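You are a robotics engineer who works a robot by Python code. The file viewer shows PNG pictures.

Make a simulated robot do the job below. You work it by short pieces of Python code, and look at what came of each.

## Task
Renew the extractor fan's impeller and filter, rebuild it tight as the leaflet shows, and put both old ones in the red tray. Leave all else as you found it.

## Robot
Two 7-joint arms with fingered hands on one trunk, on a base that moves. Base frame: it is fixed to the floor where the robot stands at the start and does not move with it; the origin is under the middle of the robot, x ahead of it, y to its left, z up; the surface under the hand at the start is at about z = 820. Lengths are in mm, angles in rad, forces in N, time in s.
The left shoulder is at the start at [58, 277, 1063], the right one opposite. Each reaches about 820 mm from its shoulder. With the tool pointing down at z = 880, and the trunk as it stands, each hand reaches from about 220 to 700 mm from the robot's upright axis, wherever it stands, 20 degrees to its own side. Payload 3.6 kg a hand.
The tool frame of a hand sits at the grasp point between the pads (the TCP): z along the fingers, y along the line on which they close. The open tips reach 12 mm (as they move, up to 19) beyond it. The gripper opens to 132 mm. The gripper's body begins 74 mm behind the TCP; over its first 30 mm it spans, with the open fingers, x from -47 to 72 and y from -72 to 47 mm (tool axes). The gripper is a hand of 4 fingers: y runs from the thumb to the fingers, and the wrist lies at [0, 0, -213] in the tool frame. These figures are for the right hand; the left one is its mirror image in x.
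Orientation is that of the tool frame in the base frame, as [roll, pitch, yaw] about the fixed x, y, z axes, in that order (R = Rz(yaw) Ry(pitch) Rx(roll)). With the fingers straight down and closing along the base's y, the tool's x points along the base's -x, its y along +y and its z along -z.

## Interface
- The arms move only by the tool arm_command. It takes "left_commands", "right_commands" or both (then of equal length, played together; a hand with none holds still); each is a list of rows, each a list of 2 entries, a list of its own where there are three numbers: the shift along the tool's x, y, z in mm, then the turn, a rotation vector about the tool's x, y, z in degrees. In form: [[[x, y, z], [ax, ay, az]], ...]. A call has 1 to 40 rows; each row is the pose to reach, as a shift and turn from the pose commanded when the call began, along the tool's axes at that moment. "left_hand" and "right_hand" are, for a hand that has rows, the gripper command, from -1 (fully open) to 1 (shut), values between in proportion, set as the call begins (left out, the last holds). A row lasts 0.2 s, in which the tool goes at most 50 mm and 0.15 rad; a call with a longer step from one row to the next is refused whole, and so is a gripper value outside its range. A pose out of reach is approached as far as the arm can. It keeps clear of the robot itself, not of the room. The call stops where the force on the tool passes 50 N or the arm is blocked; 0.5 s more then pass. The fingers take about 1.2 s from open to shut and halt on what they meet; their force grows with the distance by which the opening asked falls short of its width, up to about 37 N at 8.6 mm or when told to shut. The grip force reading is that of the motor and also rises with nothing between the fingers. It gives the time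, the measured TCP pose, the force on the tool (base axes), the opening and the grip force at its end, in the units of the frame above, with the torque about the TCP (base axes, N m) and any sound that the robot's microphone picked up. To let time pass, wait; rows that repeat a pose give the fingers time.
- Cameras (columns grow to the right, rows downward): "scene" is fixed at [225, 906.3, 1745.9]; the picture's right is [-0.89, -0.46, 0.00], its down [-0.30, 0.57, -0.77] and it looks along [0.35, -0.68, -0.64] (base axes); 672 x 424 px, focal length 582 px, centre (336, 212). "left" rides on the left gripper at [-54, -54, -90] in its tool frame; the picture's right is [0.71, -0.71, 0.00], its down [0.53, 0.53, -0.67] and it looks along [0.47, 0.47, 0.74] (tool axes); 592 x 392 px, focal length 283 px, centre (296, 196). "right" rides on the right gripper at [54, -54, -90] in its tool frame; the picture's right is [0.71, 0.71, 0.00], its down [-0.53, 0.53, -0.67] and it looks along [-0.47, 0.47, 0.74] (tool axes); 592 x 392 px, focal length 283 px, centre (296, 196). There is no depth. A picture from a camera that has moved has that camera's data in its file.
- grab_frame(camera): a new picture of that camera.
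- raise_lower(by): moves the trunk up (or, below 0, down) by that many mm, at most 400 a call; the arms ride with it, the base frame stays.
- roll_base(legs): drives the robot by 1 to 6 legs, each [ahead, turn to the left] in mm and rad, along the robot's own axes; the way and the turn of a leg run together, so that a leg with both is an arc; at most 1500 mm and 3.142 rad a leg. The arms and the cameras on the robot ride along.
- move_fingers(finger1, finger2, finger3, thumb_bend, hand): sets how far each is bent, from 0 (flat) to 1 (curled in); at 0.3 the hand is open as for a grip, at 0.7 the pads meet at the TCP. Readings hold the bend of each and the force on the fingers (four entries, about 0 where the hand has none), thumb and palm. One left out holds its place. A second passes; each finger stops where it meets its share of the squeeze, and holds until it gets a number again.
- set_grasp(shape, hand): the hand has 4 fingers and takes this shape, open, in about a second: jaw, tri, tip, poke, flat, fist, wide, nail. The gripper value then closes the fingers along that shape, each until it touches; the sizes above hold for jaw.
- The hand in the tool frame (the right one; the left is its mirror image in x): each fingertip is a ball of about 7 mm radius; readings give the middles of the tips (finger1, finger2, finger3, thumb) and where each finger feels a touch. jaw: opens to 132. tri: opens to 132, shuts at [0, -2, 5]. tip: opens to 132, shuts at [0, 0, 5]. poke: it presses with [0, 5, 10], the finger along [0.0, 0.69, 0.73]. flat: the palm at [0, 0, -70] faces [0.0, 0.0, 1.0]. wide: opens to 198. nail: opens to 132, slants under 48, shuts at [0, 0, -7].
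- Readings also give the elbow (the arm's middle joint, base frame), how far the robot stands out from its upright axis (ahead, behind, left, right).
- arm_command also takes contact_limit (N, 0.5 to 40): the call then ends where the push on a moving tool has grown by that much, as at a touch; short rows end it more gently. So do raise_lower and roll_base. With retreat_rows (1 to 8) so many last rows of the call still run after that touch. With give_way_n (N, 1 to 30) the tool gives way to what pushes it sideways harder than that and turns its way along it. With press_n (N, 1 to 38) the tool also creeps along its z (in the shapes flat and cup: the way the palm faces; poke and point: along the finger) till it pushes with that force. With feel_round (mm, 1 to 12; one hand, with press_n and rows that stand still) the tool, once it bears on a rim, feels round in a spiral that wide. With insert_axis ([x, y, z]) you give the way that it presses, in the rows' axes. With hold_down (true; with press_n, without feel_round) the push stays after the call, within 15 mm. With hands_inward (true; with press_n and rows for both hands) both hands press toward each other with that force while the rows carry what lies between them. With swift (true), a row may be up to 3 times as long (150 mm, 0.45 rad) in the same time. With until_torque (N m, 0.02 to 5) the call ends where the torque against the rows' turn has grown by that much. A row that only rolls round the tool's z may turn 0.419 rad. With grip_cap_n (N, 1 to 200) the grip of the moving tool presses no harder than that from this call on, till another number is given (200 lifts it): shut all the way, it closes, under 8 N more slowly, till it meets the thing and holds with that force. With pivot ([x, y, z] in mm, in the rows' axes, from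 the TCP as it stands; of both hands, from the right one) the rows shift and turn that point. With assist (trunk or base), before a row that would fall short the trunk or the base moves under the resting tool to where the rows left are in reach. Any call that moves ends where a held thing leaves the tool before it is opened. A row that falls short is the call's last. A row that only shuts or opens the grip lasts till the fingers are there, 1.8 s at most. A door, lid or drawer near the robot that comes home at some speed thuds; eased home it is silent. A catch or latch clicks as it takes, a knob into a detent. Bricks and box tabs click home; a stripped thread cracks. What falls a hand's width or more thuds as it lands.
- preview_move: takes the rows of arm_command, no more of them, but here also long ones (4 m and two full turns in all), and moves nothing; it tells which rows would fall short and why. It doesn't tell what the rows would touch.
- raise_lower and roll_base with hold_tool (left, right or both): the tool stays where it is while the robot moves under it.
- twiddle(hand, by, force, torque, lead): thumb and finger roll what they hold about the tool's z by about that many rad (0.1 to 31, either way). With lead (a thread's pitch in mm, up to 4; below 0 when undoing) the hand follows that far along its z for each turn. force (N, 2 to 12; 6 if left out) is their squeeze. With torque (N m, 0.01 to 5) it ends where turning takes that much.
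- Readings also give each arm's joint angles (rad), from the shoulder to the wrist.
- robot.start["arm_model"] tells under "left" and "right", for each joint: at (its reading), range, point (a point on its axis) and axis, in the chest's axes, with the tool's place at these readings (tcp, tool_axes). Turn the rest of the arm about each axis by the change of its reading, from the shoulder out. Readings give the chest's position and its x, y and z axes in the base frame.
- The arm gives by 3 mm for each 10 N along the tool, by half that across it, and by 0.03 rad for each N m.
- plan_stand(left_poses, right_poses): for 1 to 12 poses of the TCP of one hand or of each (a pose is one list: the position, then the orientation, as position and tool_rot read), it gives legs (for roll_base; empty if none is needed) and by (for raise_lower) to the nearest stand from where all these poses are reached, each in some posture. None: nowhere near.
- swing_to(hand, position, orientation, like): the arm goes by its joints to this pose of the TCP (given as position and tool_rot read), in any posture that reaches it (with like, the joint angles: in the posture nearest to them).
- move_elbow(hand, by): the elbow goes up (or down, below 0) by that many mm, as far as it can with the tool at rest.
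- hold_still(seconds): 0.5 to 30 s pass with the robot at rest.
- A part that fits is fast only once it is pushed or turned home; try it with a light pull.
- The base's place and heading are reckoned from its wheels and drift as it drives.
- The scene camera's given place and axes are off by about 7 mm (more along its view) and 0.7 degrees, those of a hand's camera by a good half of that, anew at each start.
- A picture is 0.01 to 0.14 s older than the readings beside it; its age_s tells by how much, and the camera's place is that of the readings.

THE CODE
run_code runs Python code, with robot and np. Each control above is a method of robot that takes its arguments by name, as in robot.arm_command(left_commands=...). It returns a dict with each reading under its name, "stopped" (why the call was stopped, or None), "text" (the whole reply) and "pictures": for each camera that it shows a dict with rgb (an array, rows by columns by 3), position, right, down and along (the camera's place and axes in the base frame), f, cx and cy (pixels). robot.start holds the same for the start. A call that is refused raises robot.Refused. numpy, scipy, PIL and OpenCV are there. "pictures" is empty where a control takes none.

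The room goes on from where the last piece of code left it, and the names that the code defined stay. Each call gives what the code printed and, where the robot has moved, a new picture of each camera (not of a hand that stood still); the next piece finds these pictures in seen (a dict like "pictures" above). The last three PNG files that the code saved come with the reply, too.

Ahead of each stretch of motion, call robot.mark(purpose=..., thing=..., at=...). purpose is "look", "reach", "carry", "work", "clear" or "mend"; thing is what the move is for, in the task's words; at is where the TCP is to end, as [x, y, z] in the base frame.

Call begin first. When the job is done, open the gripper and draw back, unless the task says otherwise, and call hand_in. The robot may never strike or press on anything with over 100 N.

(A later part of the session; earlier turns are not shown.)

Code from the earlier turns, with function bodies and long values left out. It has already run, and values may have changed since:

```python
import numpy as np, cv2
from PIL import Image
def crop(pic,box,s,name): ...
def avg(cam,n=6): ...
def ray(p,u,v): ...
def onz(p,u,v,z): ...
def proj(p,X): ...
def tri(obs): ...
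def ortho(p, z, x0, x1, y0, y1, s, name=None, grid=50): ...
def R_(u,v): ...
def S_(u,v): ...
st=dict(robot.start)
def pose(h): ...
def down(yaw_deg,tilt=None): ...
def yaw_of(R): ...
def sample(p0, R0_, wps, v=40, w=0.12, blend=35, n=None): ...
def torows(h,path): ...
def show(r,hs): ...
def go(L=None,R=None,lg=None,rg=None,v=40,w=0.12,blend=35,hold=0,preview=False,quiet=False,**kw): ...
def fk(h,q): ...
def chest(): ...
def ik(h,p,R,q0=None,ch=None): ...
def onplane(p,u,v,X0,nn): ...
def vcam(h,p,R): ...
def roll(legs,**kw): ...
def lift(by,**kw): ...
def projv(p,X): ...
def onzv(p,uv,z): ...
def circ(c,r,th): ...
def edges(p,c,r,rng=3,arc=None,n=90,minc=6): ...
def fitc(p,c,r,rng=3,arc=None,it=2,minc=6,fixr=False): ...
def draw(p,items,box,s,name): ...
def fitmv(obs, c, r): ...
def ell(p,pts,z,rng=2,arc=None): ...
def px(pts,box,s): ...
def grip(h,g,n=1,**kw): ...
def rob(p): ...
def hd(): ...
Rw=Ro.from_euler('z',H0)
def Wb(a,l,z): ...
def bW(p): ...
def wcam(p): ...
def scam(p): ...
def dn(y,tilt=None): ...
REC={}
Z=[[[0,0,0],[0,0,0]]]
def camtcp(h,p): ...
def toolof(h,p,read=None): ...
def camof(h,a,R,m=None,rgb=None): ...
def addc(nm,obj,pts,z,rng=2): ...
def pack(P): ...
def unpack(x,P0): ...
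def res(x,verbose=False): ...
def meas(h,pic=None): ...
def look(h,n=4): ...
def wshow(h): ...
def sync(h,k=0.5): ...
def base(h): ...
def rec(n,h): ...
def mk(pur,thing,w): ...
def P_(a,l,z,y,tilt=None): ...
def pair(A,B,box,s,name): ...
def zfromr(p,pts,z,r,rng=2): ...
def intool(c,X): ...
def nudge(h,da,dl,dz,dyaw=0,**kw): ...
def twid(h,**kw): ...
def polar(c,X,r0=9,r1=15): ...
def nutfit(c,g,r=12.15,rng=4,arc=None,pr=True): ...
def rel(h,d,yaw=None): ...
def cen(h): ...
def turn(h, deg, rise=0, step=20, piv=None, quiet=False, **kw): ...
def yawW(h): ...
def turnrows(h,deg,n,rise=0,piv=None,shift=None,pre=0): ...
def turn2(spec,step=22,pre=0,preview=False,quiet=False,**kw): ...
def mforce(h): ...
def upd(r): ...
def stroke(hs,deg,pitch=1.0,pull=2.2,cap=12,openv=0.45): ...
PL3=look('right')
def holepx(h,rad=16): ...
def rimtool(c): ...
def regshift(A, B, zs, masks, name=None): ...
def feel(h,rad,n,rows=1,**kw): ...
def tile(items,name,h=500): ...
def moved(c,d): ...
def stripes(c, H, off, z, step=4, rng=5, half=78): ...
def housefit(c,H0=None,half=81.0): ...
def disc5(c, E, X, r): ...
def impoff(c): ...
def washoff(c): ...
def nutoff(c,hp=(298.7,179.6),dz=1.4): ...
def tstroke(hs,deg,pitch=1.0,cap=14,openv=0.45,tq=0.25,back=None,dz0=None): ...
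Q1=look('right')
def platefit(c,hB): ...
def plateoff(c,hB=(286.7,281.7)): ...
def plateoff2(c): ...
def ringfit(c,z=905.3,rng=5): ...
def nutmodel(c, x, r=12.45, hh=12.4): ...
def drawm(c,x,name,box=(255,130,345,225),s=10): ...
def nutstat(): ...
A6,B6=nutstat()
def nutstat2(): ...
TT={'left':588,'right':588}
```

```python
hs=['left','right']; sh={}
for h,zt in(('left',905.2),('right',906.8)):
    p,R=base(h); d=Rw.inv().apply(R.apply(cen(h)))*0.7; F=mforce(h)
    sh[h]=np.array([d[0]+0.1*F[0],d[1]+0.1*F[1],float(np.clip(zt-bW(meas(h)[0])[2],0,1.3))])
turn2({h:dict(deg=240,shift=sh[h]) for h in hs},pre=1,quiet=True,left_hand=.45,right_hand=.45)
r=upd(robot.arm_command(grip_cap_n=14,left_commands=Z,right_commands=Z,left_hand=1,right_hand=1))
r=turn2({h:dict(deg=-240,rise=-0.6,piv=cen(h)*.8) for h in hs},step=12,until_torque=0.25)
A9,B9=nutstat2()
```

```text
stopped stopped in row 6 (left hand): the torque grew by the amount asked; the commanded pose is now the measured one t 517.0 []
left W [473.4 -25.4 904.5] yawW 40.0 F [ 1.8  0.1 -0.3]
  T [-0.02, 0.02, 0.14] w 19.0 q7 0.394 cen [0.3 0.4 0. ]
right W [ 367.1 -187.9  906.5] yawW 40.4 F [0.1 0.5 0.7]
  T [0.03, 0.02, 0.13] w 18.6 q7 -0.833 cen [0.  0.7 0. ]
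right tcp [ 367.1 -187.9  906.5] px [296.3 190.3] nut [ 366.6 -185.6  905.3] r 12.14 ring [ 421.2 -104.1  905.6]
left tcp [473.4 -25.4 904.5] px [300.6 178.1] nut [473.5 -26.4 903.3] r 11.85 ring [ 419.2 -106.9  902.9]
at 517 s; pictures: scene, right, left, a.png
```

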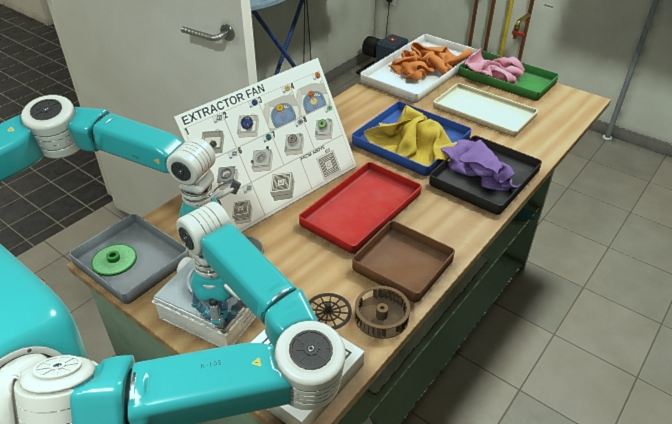

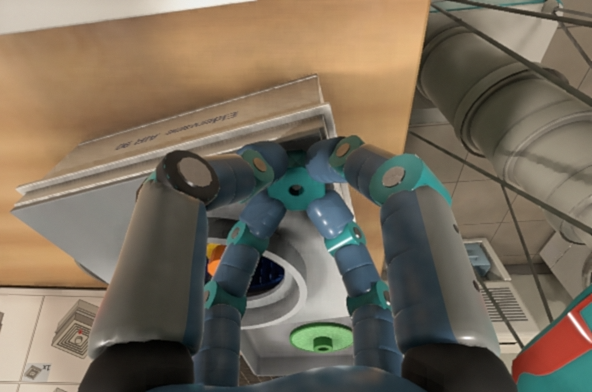

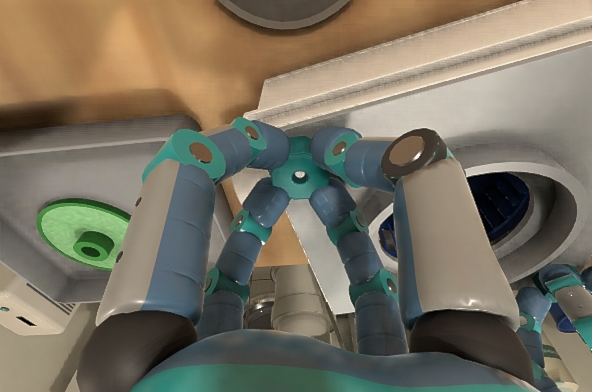

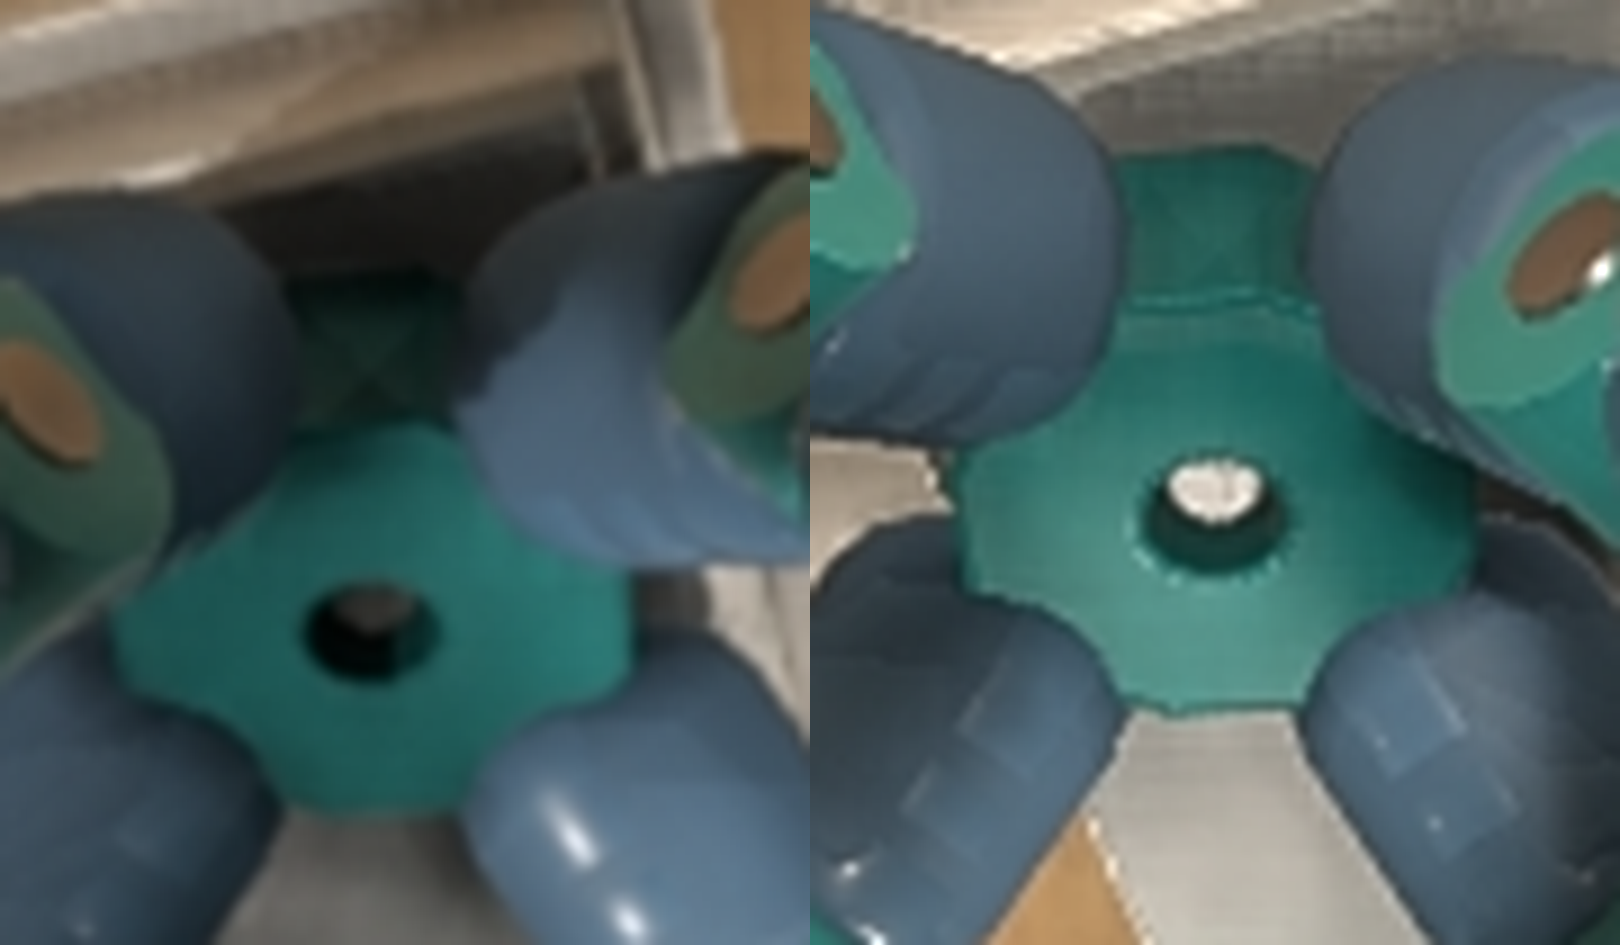

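```python
r=turn2({'left':dict(deg=-40,piv=cen('left')*.8)},step=2.5,until_torque=0.32)
r=turn2({'right':dict(deg=-40,piv=cen('right')*.8)},step=2.5,until_torque=0.32)
print(st['left_torque'],st['right_torque'])
A10,B10=nutstat2()
```

```text
stopped stopped in row 10 (left hand): the torque grew by the amount asked; the commanded pose is now the measured one t 521.2 []
left W [473.8 -26.3 903.9] yawW 20.4 F [ 0.6 -0.5  0.3]
  T [-0.02, 0.04, 0.39] w 19.0 q7 0.054 cen [0.5 0.4 0. ]
stopped stopped in row 9 (right hand): the torque grew by the amount asked; the commanded pose is now the measured one t 525.3 []
right W [ 366.4 -187.1  905.8] yawW 22.7 F [1.3 1.6 0.5]
  T [0.0, -0.02, 0.38] w 19.3 q7 -0.524 cen [0.  0.7 0. ]
[-0.03, 0.01, 0.31] [0.0, -0.02, 0.38]
right tcp [ 366.4 -187.1  905.8] px [296.6 190.7] nut [ 366.6 -184.5  904.6] r 12.19 ring [424.6 -98.1 900.5]
left tcp [473.6 -25.4 904.9] px [299.6 178. ] nut [473.6 -26.  903.7] r 12.04 ring [ 419.1 -106.7  903.2]
at 525 s; pictures: scene, right, left, a.png
```

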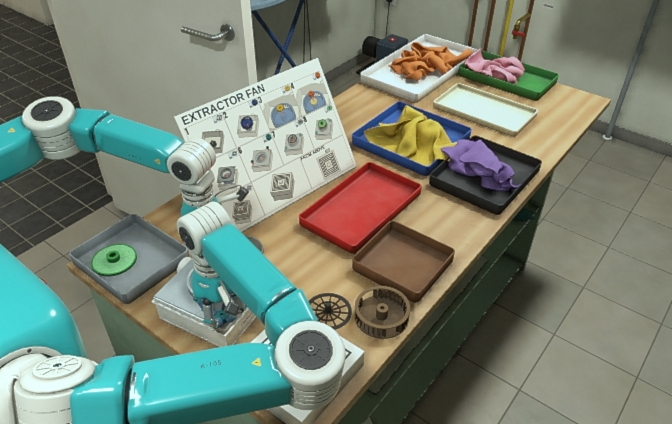

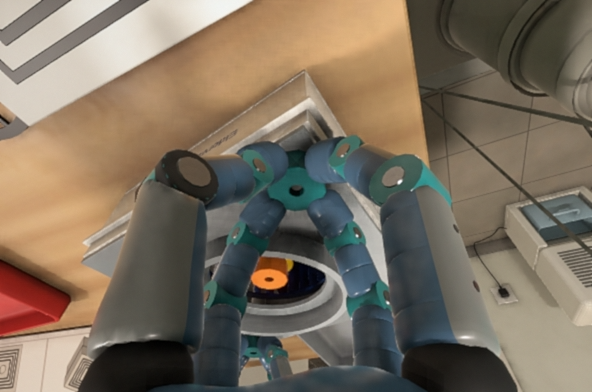

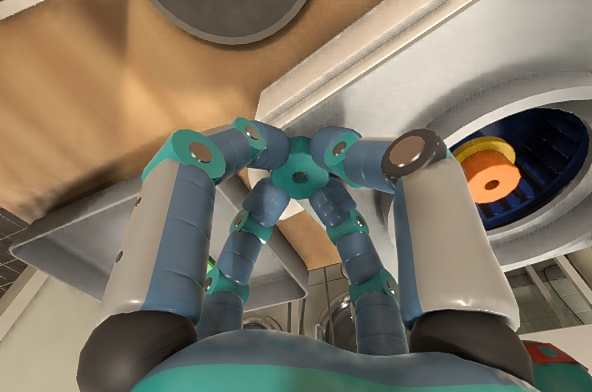

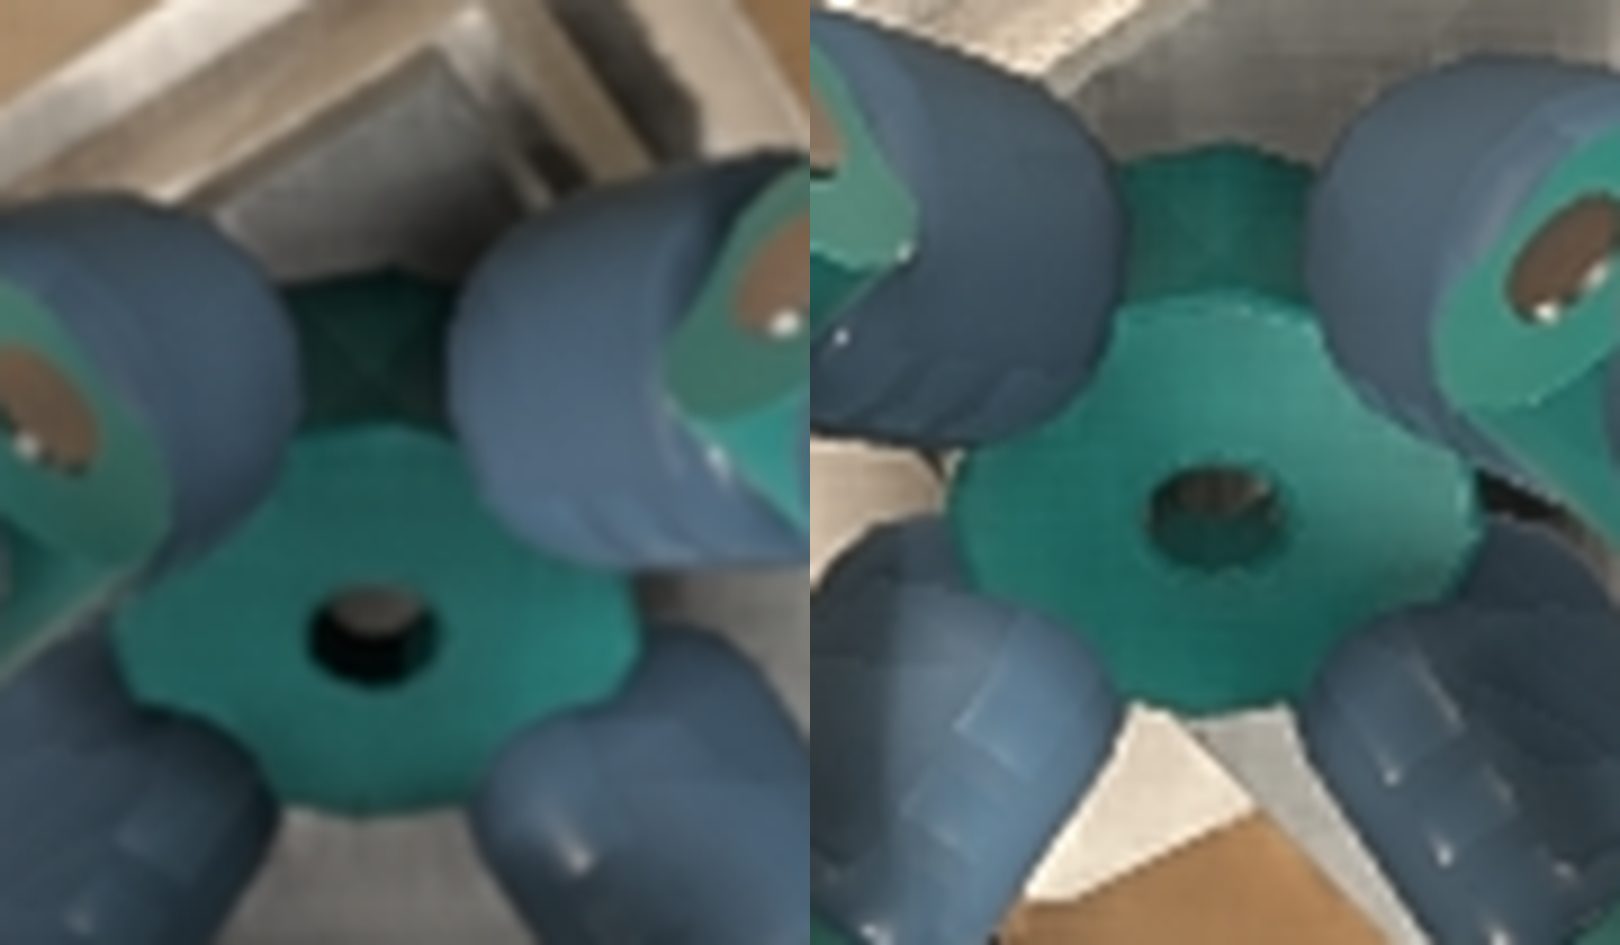

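```python
mk('clear','thumb nuts',(367,-187,950))
r=upd(robot.arm_command(left_commands=Z,right_commands=Z,left_hand=.4,right_hand=.45))
for h in hs: sync(h,1)
print(REC['guard_off'],REC['guard_on'],REC['newfilter'],REC['filter_on'])
mk('reach','guard and new filter',(551.7,-289.4,870))
a=dict(L=[rel('left',[0,0,50]),P_(357.6,167.3,945,0),P_(357.6,167.3,875,0)],R=[rel('right',[0,0,50]),P_(551.7,-289.4,945,10),P_(551.7,-289.4,870,10)],v=32,blend=25)
t=go(**a,preview=True)
if t.startswith('every'):
    r=go(**a)
    G1=look('right');F1=look('left');wshow('right');wshow('left')
```

```text
(array([ 551.6592081 , -289.40906163,  842.9218853 ]), np.float64(9.995608604567536), 'right') (array([ 419.85365309, -114.53875208,  914.24827807]), np.float64(10.242592430132959), 'right') (array([357.66320959, 167.29123858, 845.5       ]), np.float64(0.02333923010462513), 'left') (array([ 419.61969255, -113.30322769,  914.63504615]), np.float64(104.9570021046153), 'left')
every row is in reach
left fingertips at the last pose, as now bent (base frame): [[1082.0, 264.0, 870.0], [1113.0, 283.0, 869.0], [1095.0, 314.0, 869.0], [1062.0, 296.0, 868.0]]
right fingertips at the last pose, as now bent (base frame): [[601.0, 238.0, 864.0], [624.0, 212.0, 864.0], [597.0, 188.0, 864.0], [575.0, 215.0, 864.0]]
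stopped: None t 529.6
left [1088.1  289.3  877.6] yaw -104.3 z [ 0.001 -0.004 -1.   ] F [0.5, -1.0, -0.9] T [-0.02, -0.01, -0.02] w 40.1 gf 0.0 ff [0.1, 0.1, 0.0, 0.0, 0.0, 0.1] q [ 1.52  0.99 -1.36  2.19 -1.54  1.43 -0.06]
right [599.3 212.7 869.4] yaw -94.1 z [-0.002 -0.001 -1.   ] F [0.3, -0.9, -0.3] T [-0.01, 0.01, 0.01] w 37.2 gf 0.0 ff [0.0, 0.1, 0.0, 0.1, 0.1, 0.0] q [ 1.29  0.93 -1.06  1.38  1.47 -1.63 -1.05]
  | left joints allow a turn about the tool's z of: [2.793, -2.967]
  | right joints allow a turn about the tool's z of: [4.014, -1.92]
right W [ 551.9 -288.1  870.2] yawW 10.2 F [ 0.8  0.5 -0.3]
left W [357.4 166.5 877.5] yawW -0.0 F [ 0.8  0.7 -0.9]
at 530 s; pictures: scene, right, left
```

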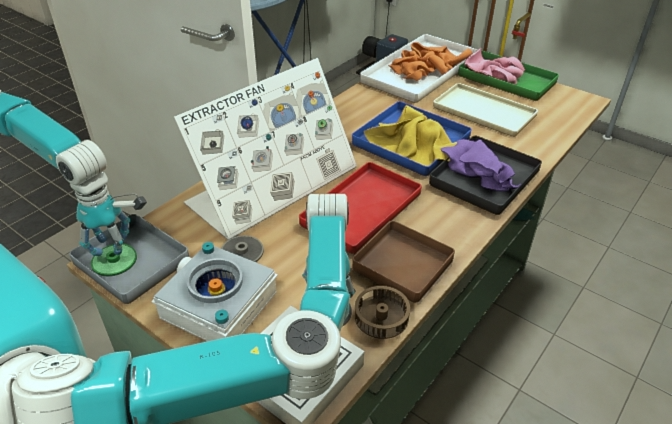

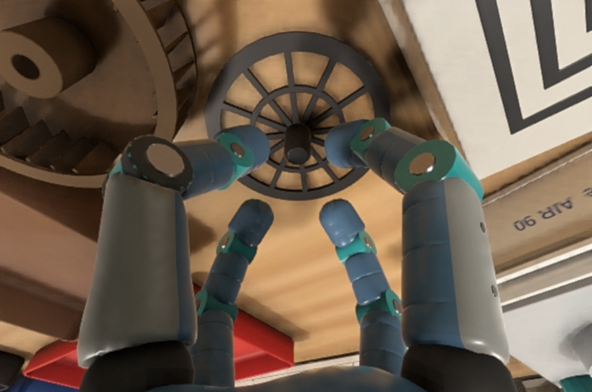

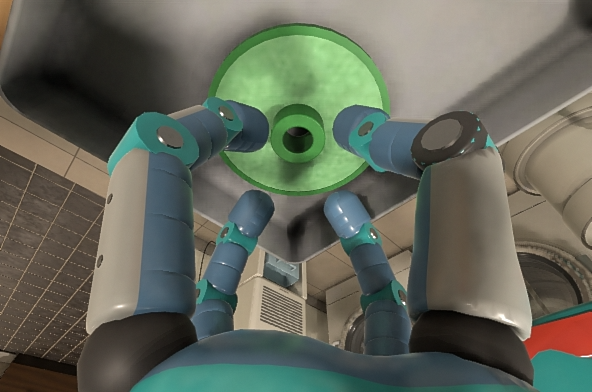

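```python
cg=fitc(G1,onz(G1,297,107,823),48,rng=7,it=4); print(cg[0],cg[1],cg[3])
cp=fitc(G1,onz(G1,297.5,155.5,845),5,rng=3,it=3); print(cp[0],cp[1],cp[3])
for z in(842,845,848): print(z,onz(G1,297.5,155.5,z))
cf=fitc(F1,onz(F1,297.5,138,843.5),13.7,rng=4,it=3); print(cf[0],cf[1],cf[3])
cf2=fitc(F1,[357.6,167.3,828],47,rng=6,it=3); print(cf2[0],cf2[1],cf2[3])
draw(G1,[cg[:2],cp[:2]],(180,10,420,220),4,'a.png');draw(F1,[cf[:2],cf2[:2]],(180,10,420,220),4,'b.png')
S=avg('scene'); crop(S,(130,220,330,380),5,'c.png')
```

```text
[ 545.95676602 -297.74457278  823.        ] 48.874418768323714 0.34429317701033213
[ 551.46961301 -286.35516946  845.        ] 5.169839966244134 0.13643004602966258
842 [ 552.39301127 -285.22427744  842.        ]
845 [ 551.25913829 -286.87333557  845.        ]
848 [ 550.12526531 -288.5223937   848.        ]
[356.41853744 167.72946784 843.5       ] 13.812701211515666 0.10517027583809568
[356.74946084 167.28214524 828.        ] 47.62392633232398 0.15248046206312438
at 530 s; pictures: a.png, b.png, c.png
```

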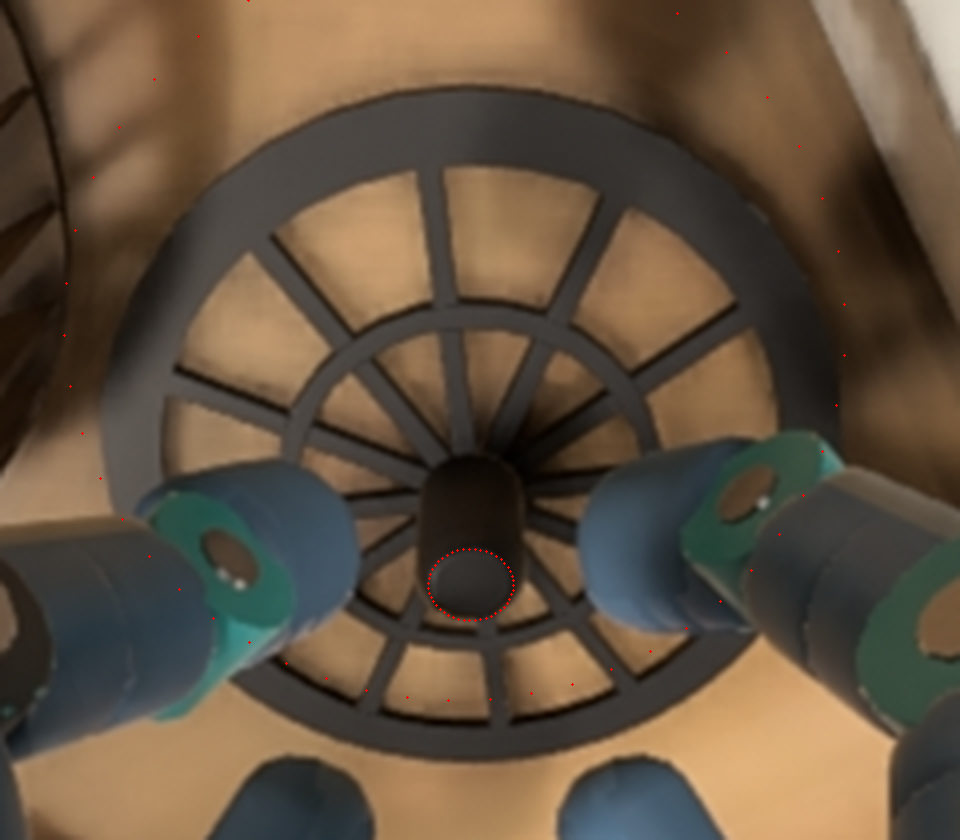

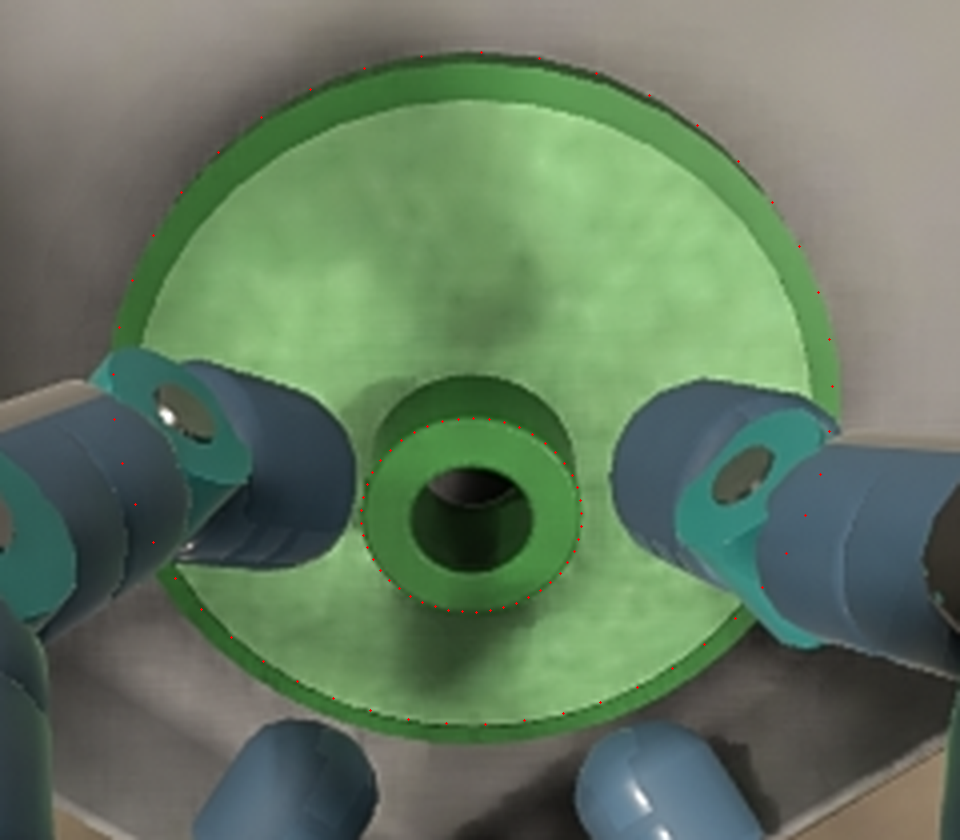

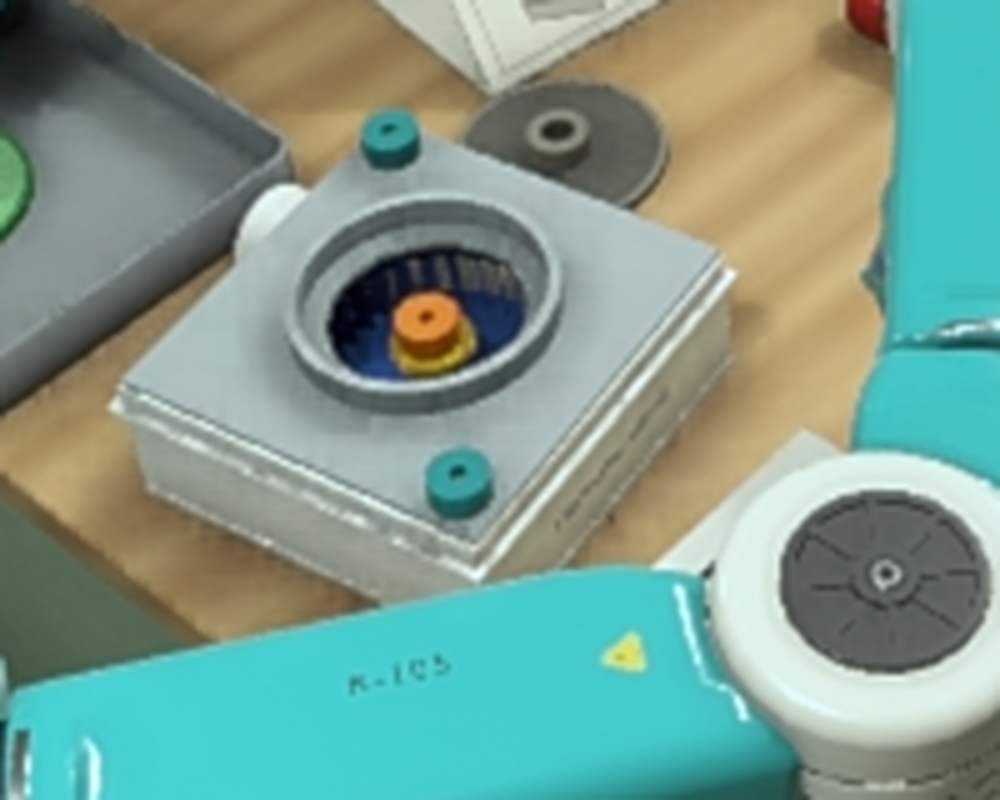

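```python
cg=fitc(G1,[551,-288.5,823.5],47,rng=5,it=4); print(cg[0],cg[1],cg[3])
gx=cg[0][:2]
r=go(L=[P_(356.8,168.0,860,0),P_(356.8,168.0,844.5,0)],R=[P_(gx[0],gx[1]-0.8,856,10),P_(gx[0],gx[1]-0.8,842.5,10)],v=12,blend=4,contact_limit=5)
G2=look('right');F2=look('left');wshow('right');wshow('left')
if r.get('stopped') is None:
    r=upd(robot.arm_command(grip_cap_n=12,left_commands=Z*2,right_commands=Z*2,left_hand=1,right_hand=1)); print(cen('left'),cen('right'),st['left_grip_width'],st['right_grip_width'],st['left_finger forces'],st['right_finger forces'])
```

```text
[ 551.53353115 -286.1855751   823.5       ] 49.03521794378022 0.10795742428335231
stopped: None t 531.6
left [1090.1  290.2  845.9] yaw -104.3 z [-0.002 -0.004 -1.   ] F [0.6, -0.6, -0.9] T [0.05, -0.01, -0.02] w 40.1 gf 0.1 ff [0.1, 0.0, 0.0, 0.1, 0.1, 0.0] q [ 1.46  0.97 -1.4   2.19 -1.63  1.4  -0.05]
right [601.  213.  842.5] yaw -94.1 z [-0.002 -0.001 -1.   ] F [0.2, -0.1, 0.5] T [0.01, 0.0, -0.01] w 37.2 gf 0.0 ff [0.0, 0.0, 0.1, 0.0, 0.0, 0.0] q [ 1.25  0.91 -1.07  1.37  1.44 -1.58 -1.05]
  | left joints allow a turn about the tool's z of: [2.967, -2.967]
  | right joints allow a turn about the tool's z of: [4.014, -1.92]
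right W [ 551.8 -286.9  843.3] yawW 10.1 F [0.  0.2 0.5]
left W [356.9 168.1 845.1] yawW -0.0 F [ 0.4  0.7 -0.9]
[-0.2  0.8  0. ] [-0.05  0.55  0.  ] 22.9 9.2 [10.8, 10.0, 10.8, 0.0, 10.3, 0.0] [11.7, 11.2, 11.1, 0.1, 11.0, 0.1]
at 534 s; pictures: scene, right, left
```

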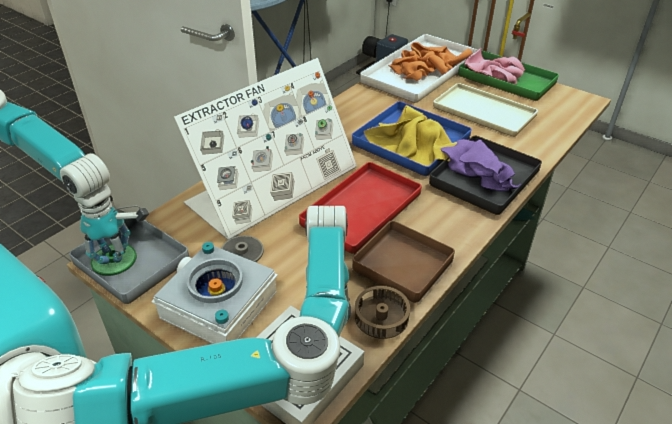

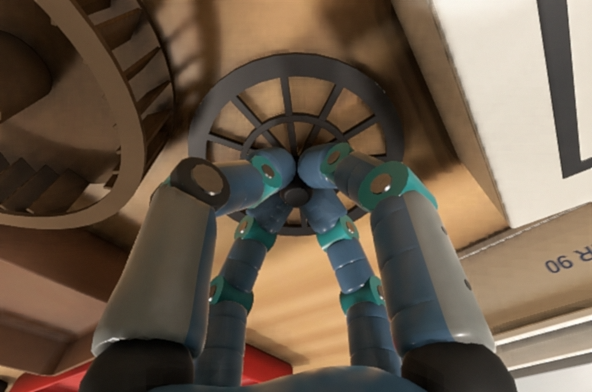

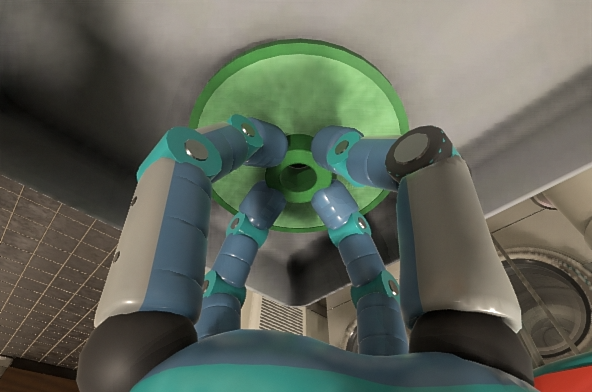

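```python
mk('carry','guard',(420,-105,934))
a=dict(L=[rel('left',[0,0,70]),P_(365,150,955,5),P_(375,115,955,10)],R=[rel('right',[0,0,112]),P_(420,-105,955,10),P_(420,-105,934,10)],v=30,blend=25)
t=go(**a,preview=True)
if t.startswith('every'):
    r=go(**a)
    G3=look('right');F3=look('left');wshow('right');wshow('left')
    crop(G3,(140,0,450,280),3.5,'a.png')
```

```text
every row is in reach
left fingertips at the last pose, as now bent (base frame): [[1032.0, 269.0, 950.0], [1051.0, 284.0, 949.0], [1035.0, 302.0, 949.0], [1017.0, 287.0, 950.0]]
right fingertips at the last pose, as now bent (base frame): [[811.0, 307.0, 928.0], [821.0, 296.0, 928.0], [809.0, 285.0, 928.0], [799.0, 297.0, 928.0]]
stopped: None t 536.8
left [1032.2  284.6  955.3] yaw -94.4 z [ 0.005 -0.003 -1.   ] F [-0.7, 0.3, 0.5] T [-0.02, 0.0, 0.03] w 22.9 gf 12.3 ff [10.7, 10.0, 10.9, 0.0, 10.3, 0.1] q [ 1.72  0.86 -1.31  2.02 -1.34  1.52  0.11]
right [810.8 295.9 932.2] yaw -94.1 z [-0.002 -0.001 -1.   ] F [-0.3, -0.1, 0.7] T [0.01, -0.02, 0.0] w 8.8 gf 12.1 ff [11.4, 11.4, 11.1, 0.0, 11.0, 0.0] q [ 1.46  0.72 -1.05  1.85  1.59 -1.75 -0.33]
  | left joints allow a turn about the tool's z of: [3.142, -2.967]
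  | right joints allow a turn about the tool's z of: [3.316, -2.618]
right W [ 420.2 -104.5  933.3] yawW 10.1 F [ 0.2 -0.3  0.7]
left W [375.5 114.2 955. ] yawW 9.8 F [-0.1 -0.8  0.5]
at 537 s; pictures: scene, right, left, a.png
```

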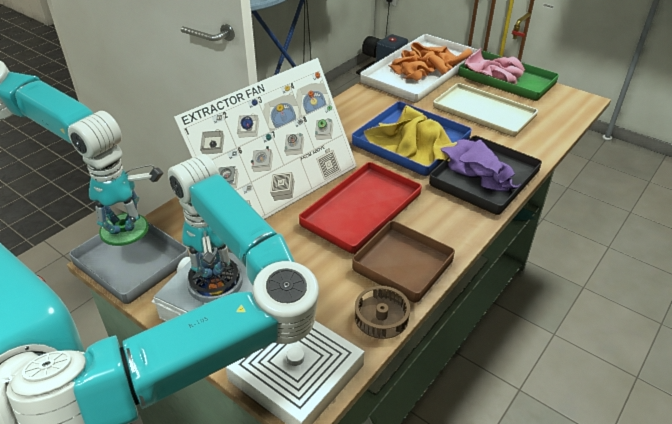

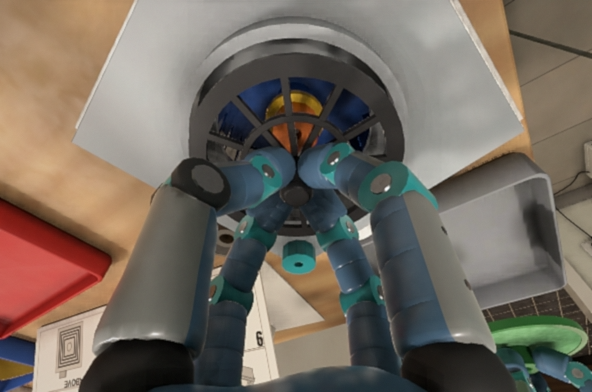

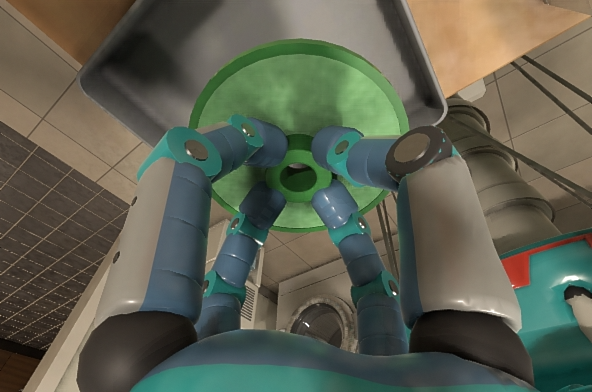

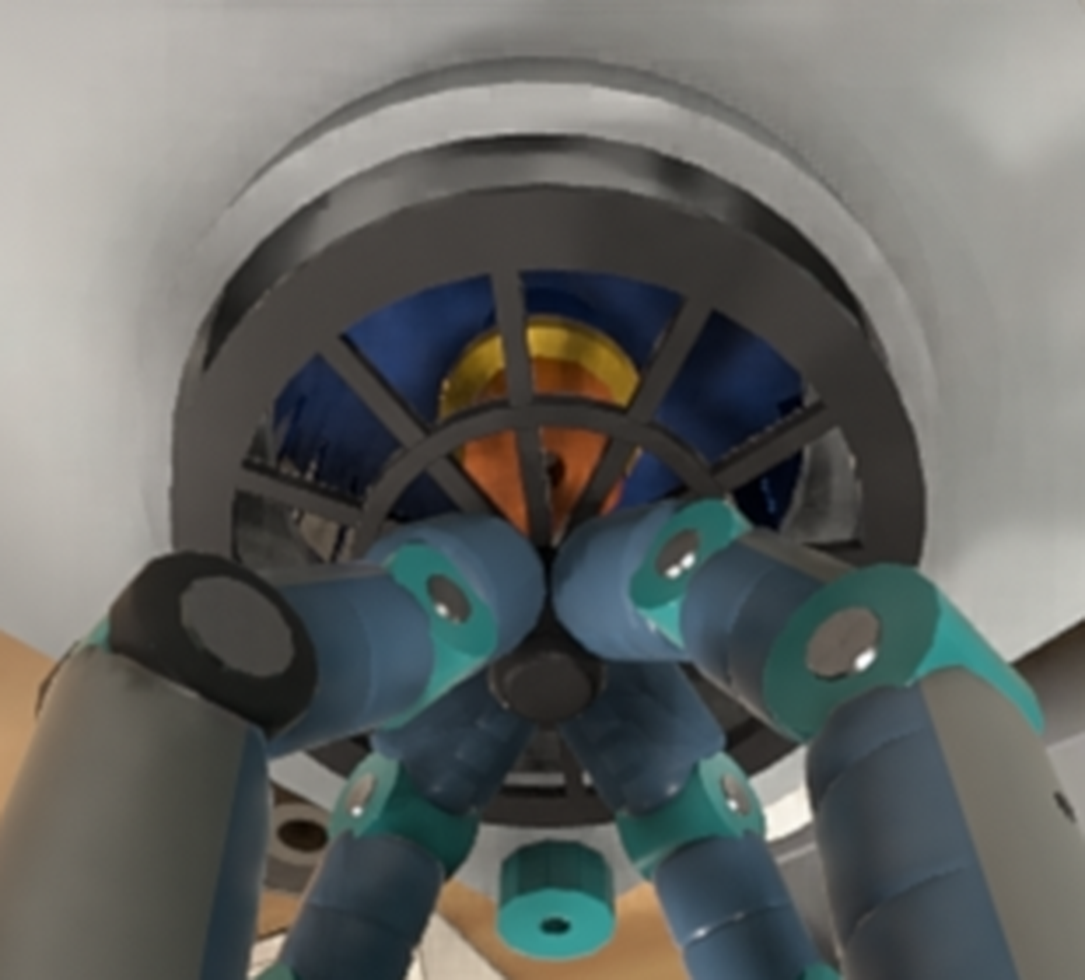

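```python
def guardoff(c):
    t=c['tcp']
    g=fitc(c,[t[0],t[1],t[2]-20.3],48.8,rng=4,it=4)
    o=fitc(c,[420.3,-105,905.3],54.7,rng=3,it=4); i=fitc(c,[420.3,-105,905.3],49.7,rng=2.5,it=4)
    n=fitc(c,onz(c,298.5,264.5,904.8),12.2,rng=3,it=3)
    print('guard',g[0].round(2),round(g[1],2),round(g[3],2),'| ring',o[0].round(2),round(o[1],2),round(o[3],2),'inner',i[0].round(2),round(i[1],2),round(i[3],2),'nutB',n[0].round(2),round(n[1],2))
    return [g[:2],o[:2],i[:2],n[:2]]
cs=guardoff(G3); draw(G3,cs,(140,0,450,280),3.5,'a.png')
for c in(PL3,Q1):
    X,E,m=zfromr(c,projv(c,circ([c['tcp'][0]+.5,c['tcp'][1],905 if c is PL3 else 883],54.7,np.radians([0,90,180,250]))),905 if c is PL3 else 883,54.7,rng=5)
    print(X,fitc(c,X,49.7,rng=4,it=3)[:2])
```

```text
guard [ 419.18 -106.25  913.01] 47.98 0.4 | ring [ 420.64 -104.82  905.3 ] 54.31 0.1 inner [ 420.91 -104.52  905.3 ] 49.96 0.07 nutB [472.96 -24.47 904.8 ] 12.15
[ 420.84377049 -105.33104683  905.31727139] (array([ 420.83514143, -105.41710196,  905.31727139]), np.float64(50.027291303095645))
[ 402.37790273 -335.92239863  882.32774833] (array([ 402.33441444, -335.98056871,  882.32774833]), np.float64(49.955894998266814))
at 537 s; pictures: a.png
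```

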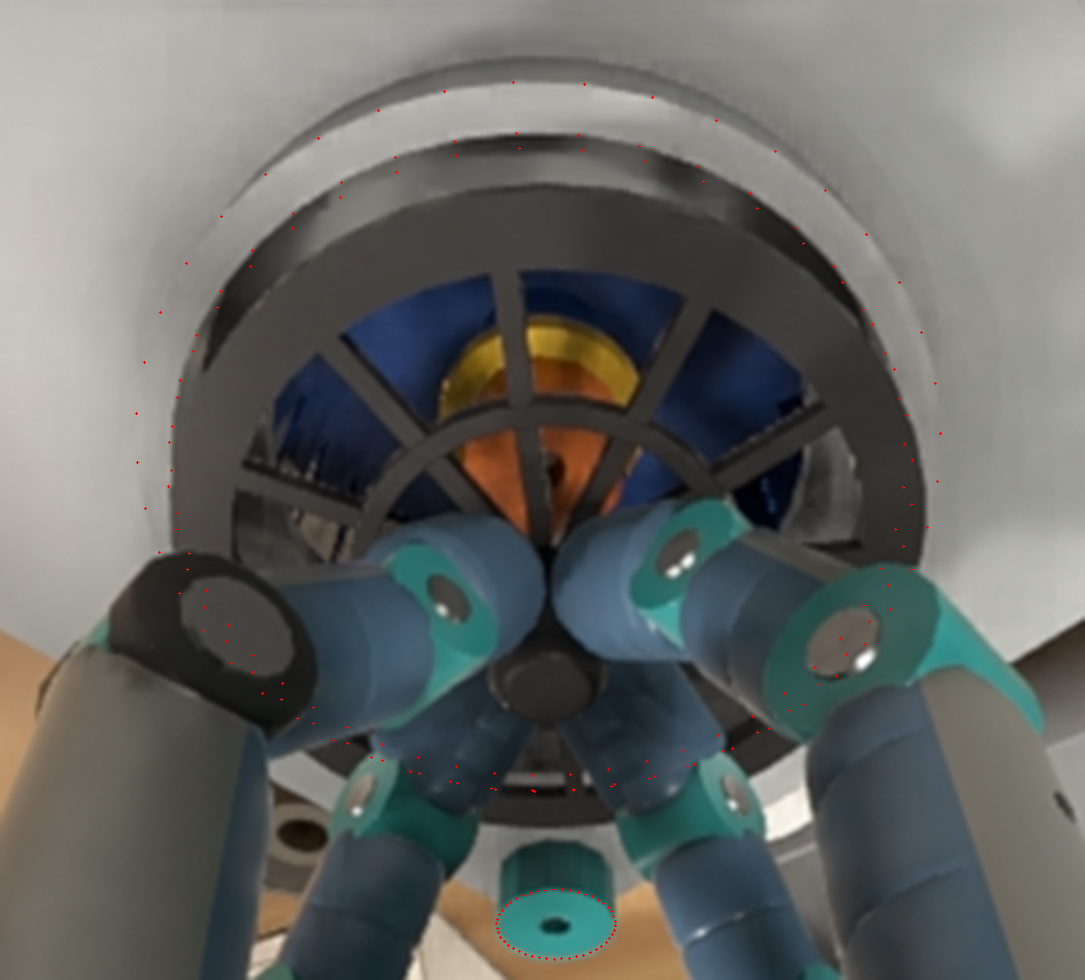

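```python
pts=np.array([[295.7,52.6],[188.9,140],[404.9,144.3],[297.1,236]])
for c,z in((G3,913.3),(G3,912.3),(G3,911.3)):
    g=ell(c,pts,z,rng=1.5); print(g[0].round(2),round(g[1],2),round(g[3],2))
g2=fitc(G2,[551.5,-286.2,823.5],49,rng=4,it=4); print(g2[0],g2[1],g2[3],G2['tcp'])
print(onz(G3,296.3,194.5,G3['tcp'][2]+2),onz(G3,296.3,194.5,G3['tcp'][2]+0.5))
g=ell(G3,pts,913.3,rng=1.5); draw(G3,[g[:2],g[2]],(140,0,450,280),3.5,'a.png'); draw(G2,[g2[:2]],(140,0,450,280),3.5,'b.png')
```

```text
[ 422.24 -100.95  913.3 ] 50.68 0.2
[ 422.66 -100.35  912.3 ] 51.14 0.2
[423.08 -99.76 911.3 ] 51.61 0.2
[ 552.03454457 -286.07291017  823.5       ] 49.71447481625337 0.12782116547747435 [ 551.82984617 -286.87719616  843.25558765]
[ 420.60837577 -102.65736624  935.31449289] [ 421.37075203 -101.56981614  933.81449289]
at 537 s; pictures: a.png, b.png
```

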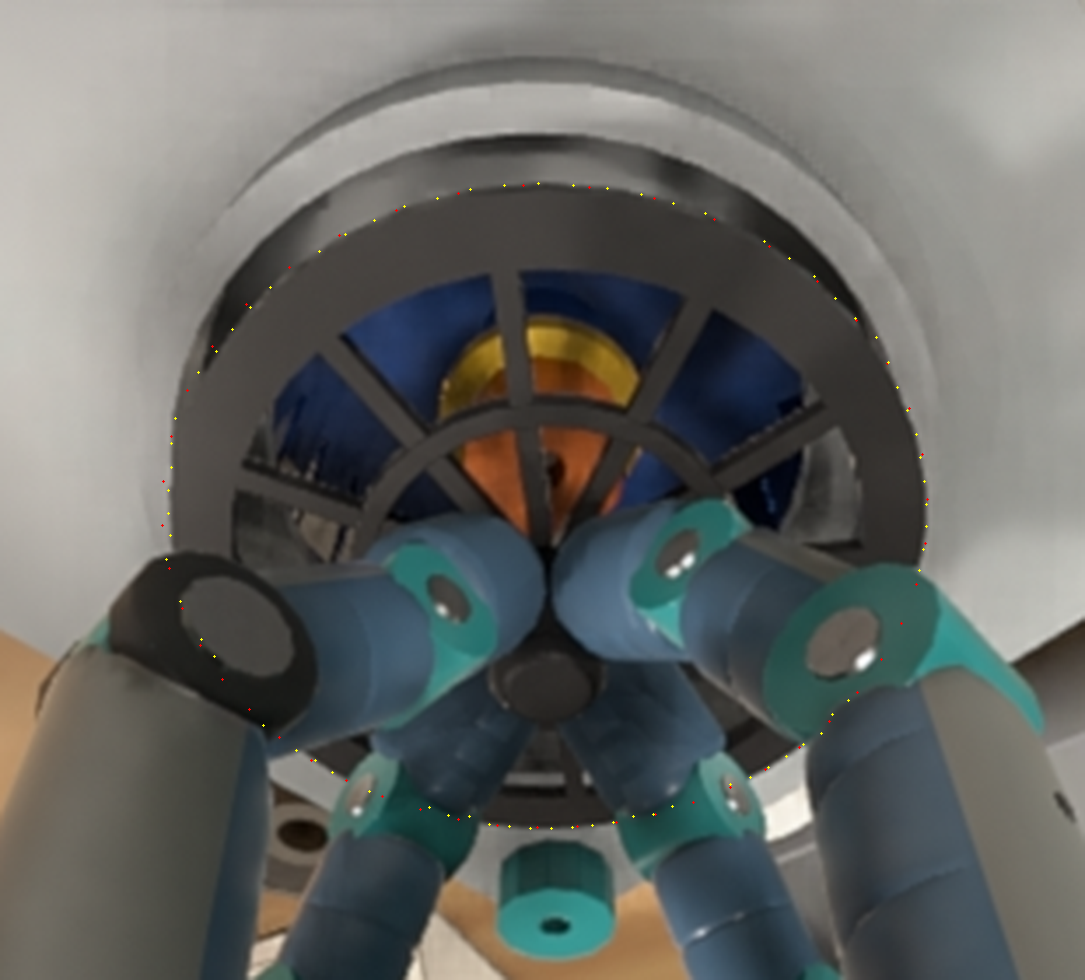

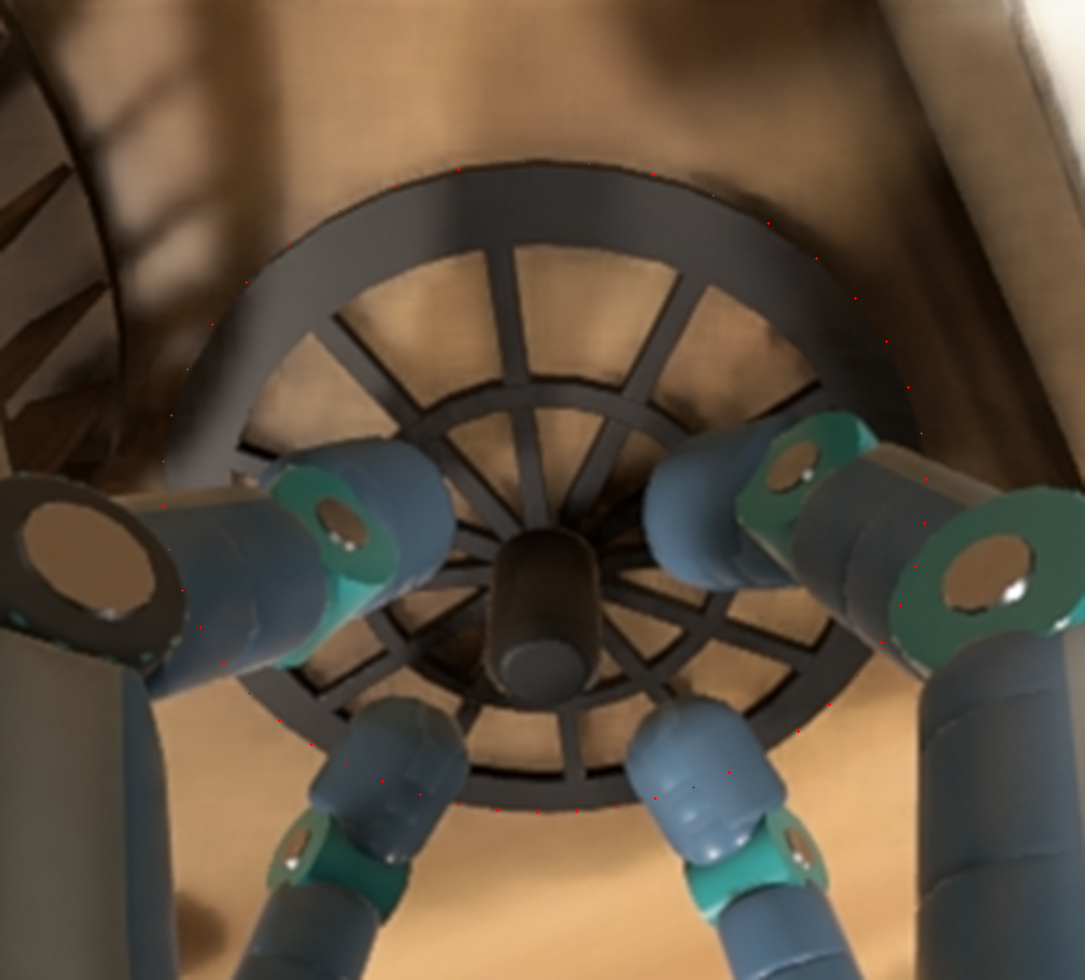

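```python
mk('carry','guard',(420.4,-105.8,913.5))
r=go(R=[rel('right',[0.2,-1.3,-3]),rel('right',[0.2,-1.3,-22])],v=5,blend=1,contact_limit=3)
G4=look('right'); wshow('right'); crop(G4,(140,0,450,280),3.5,'a.png')
```

```text
stopped: None t 538.5
right [808.1 297.1 913.5] yaw -94.1 z [-0.002 -0.001 -1.   ] F [-0.5, 0.1, -0.4] T [0.02, -0.02, 0.05] w 9.6 gf 12.0 ff [11.9, 11.2, 11.3, 0.0, 11.7, 0.1] q [ 1.42  0.72 -1.08  1.86  1.55 -1.72 -0.34]
  | right joints allow a turn about the tool's z of: [3.316, -2.618]
right W [ 420.2 -106.7  913.7] yawW 10.2 F [ 0.  -0.5 -0.4]
at 538 s; pictures: scene, right, a.png
```

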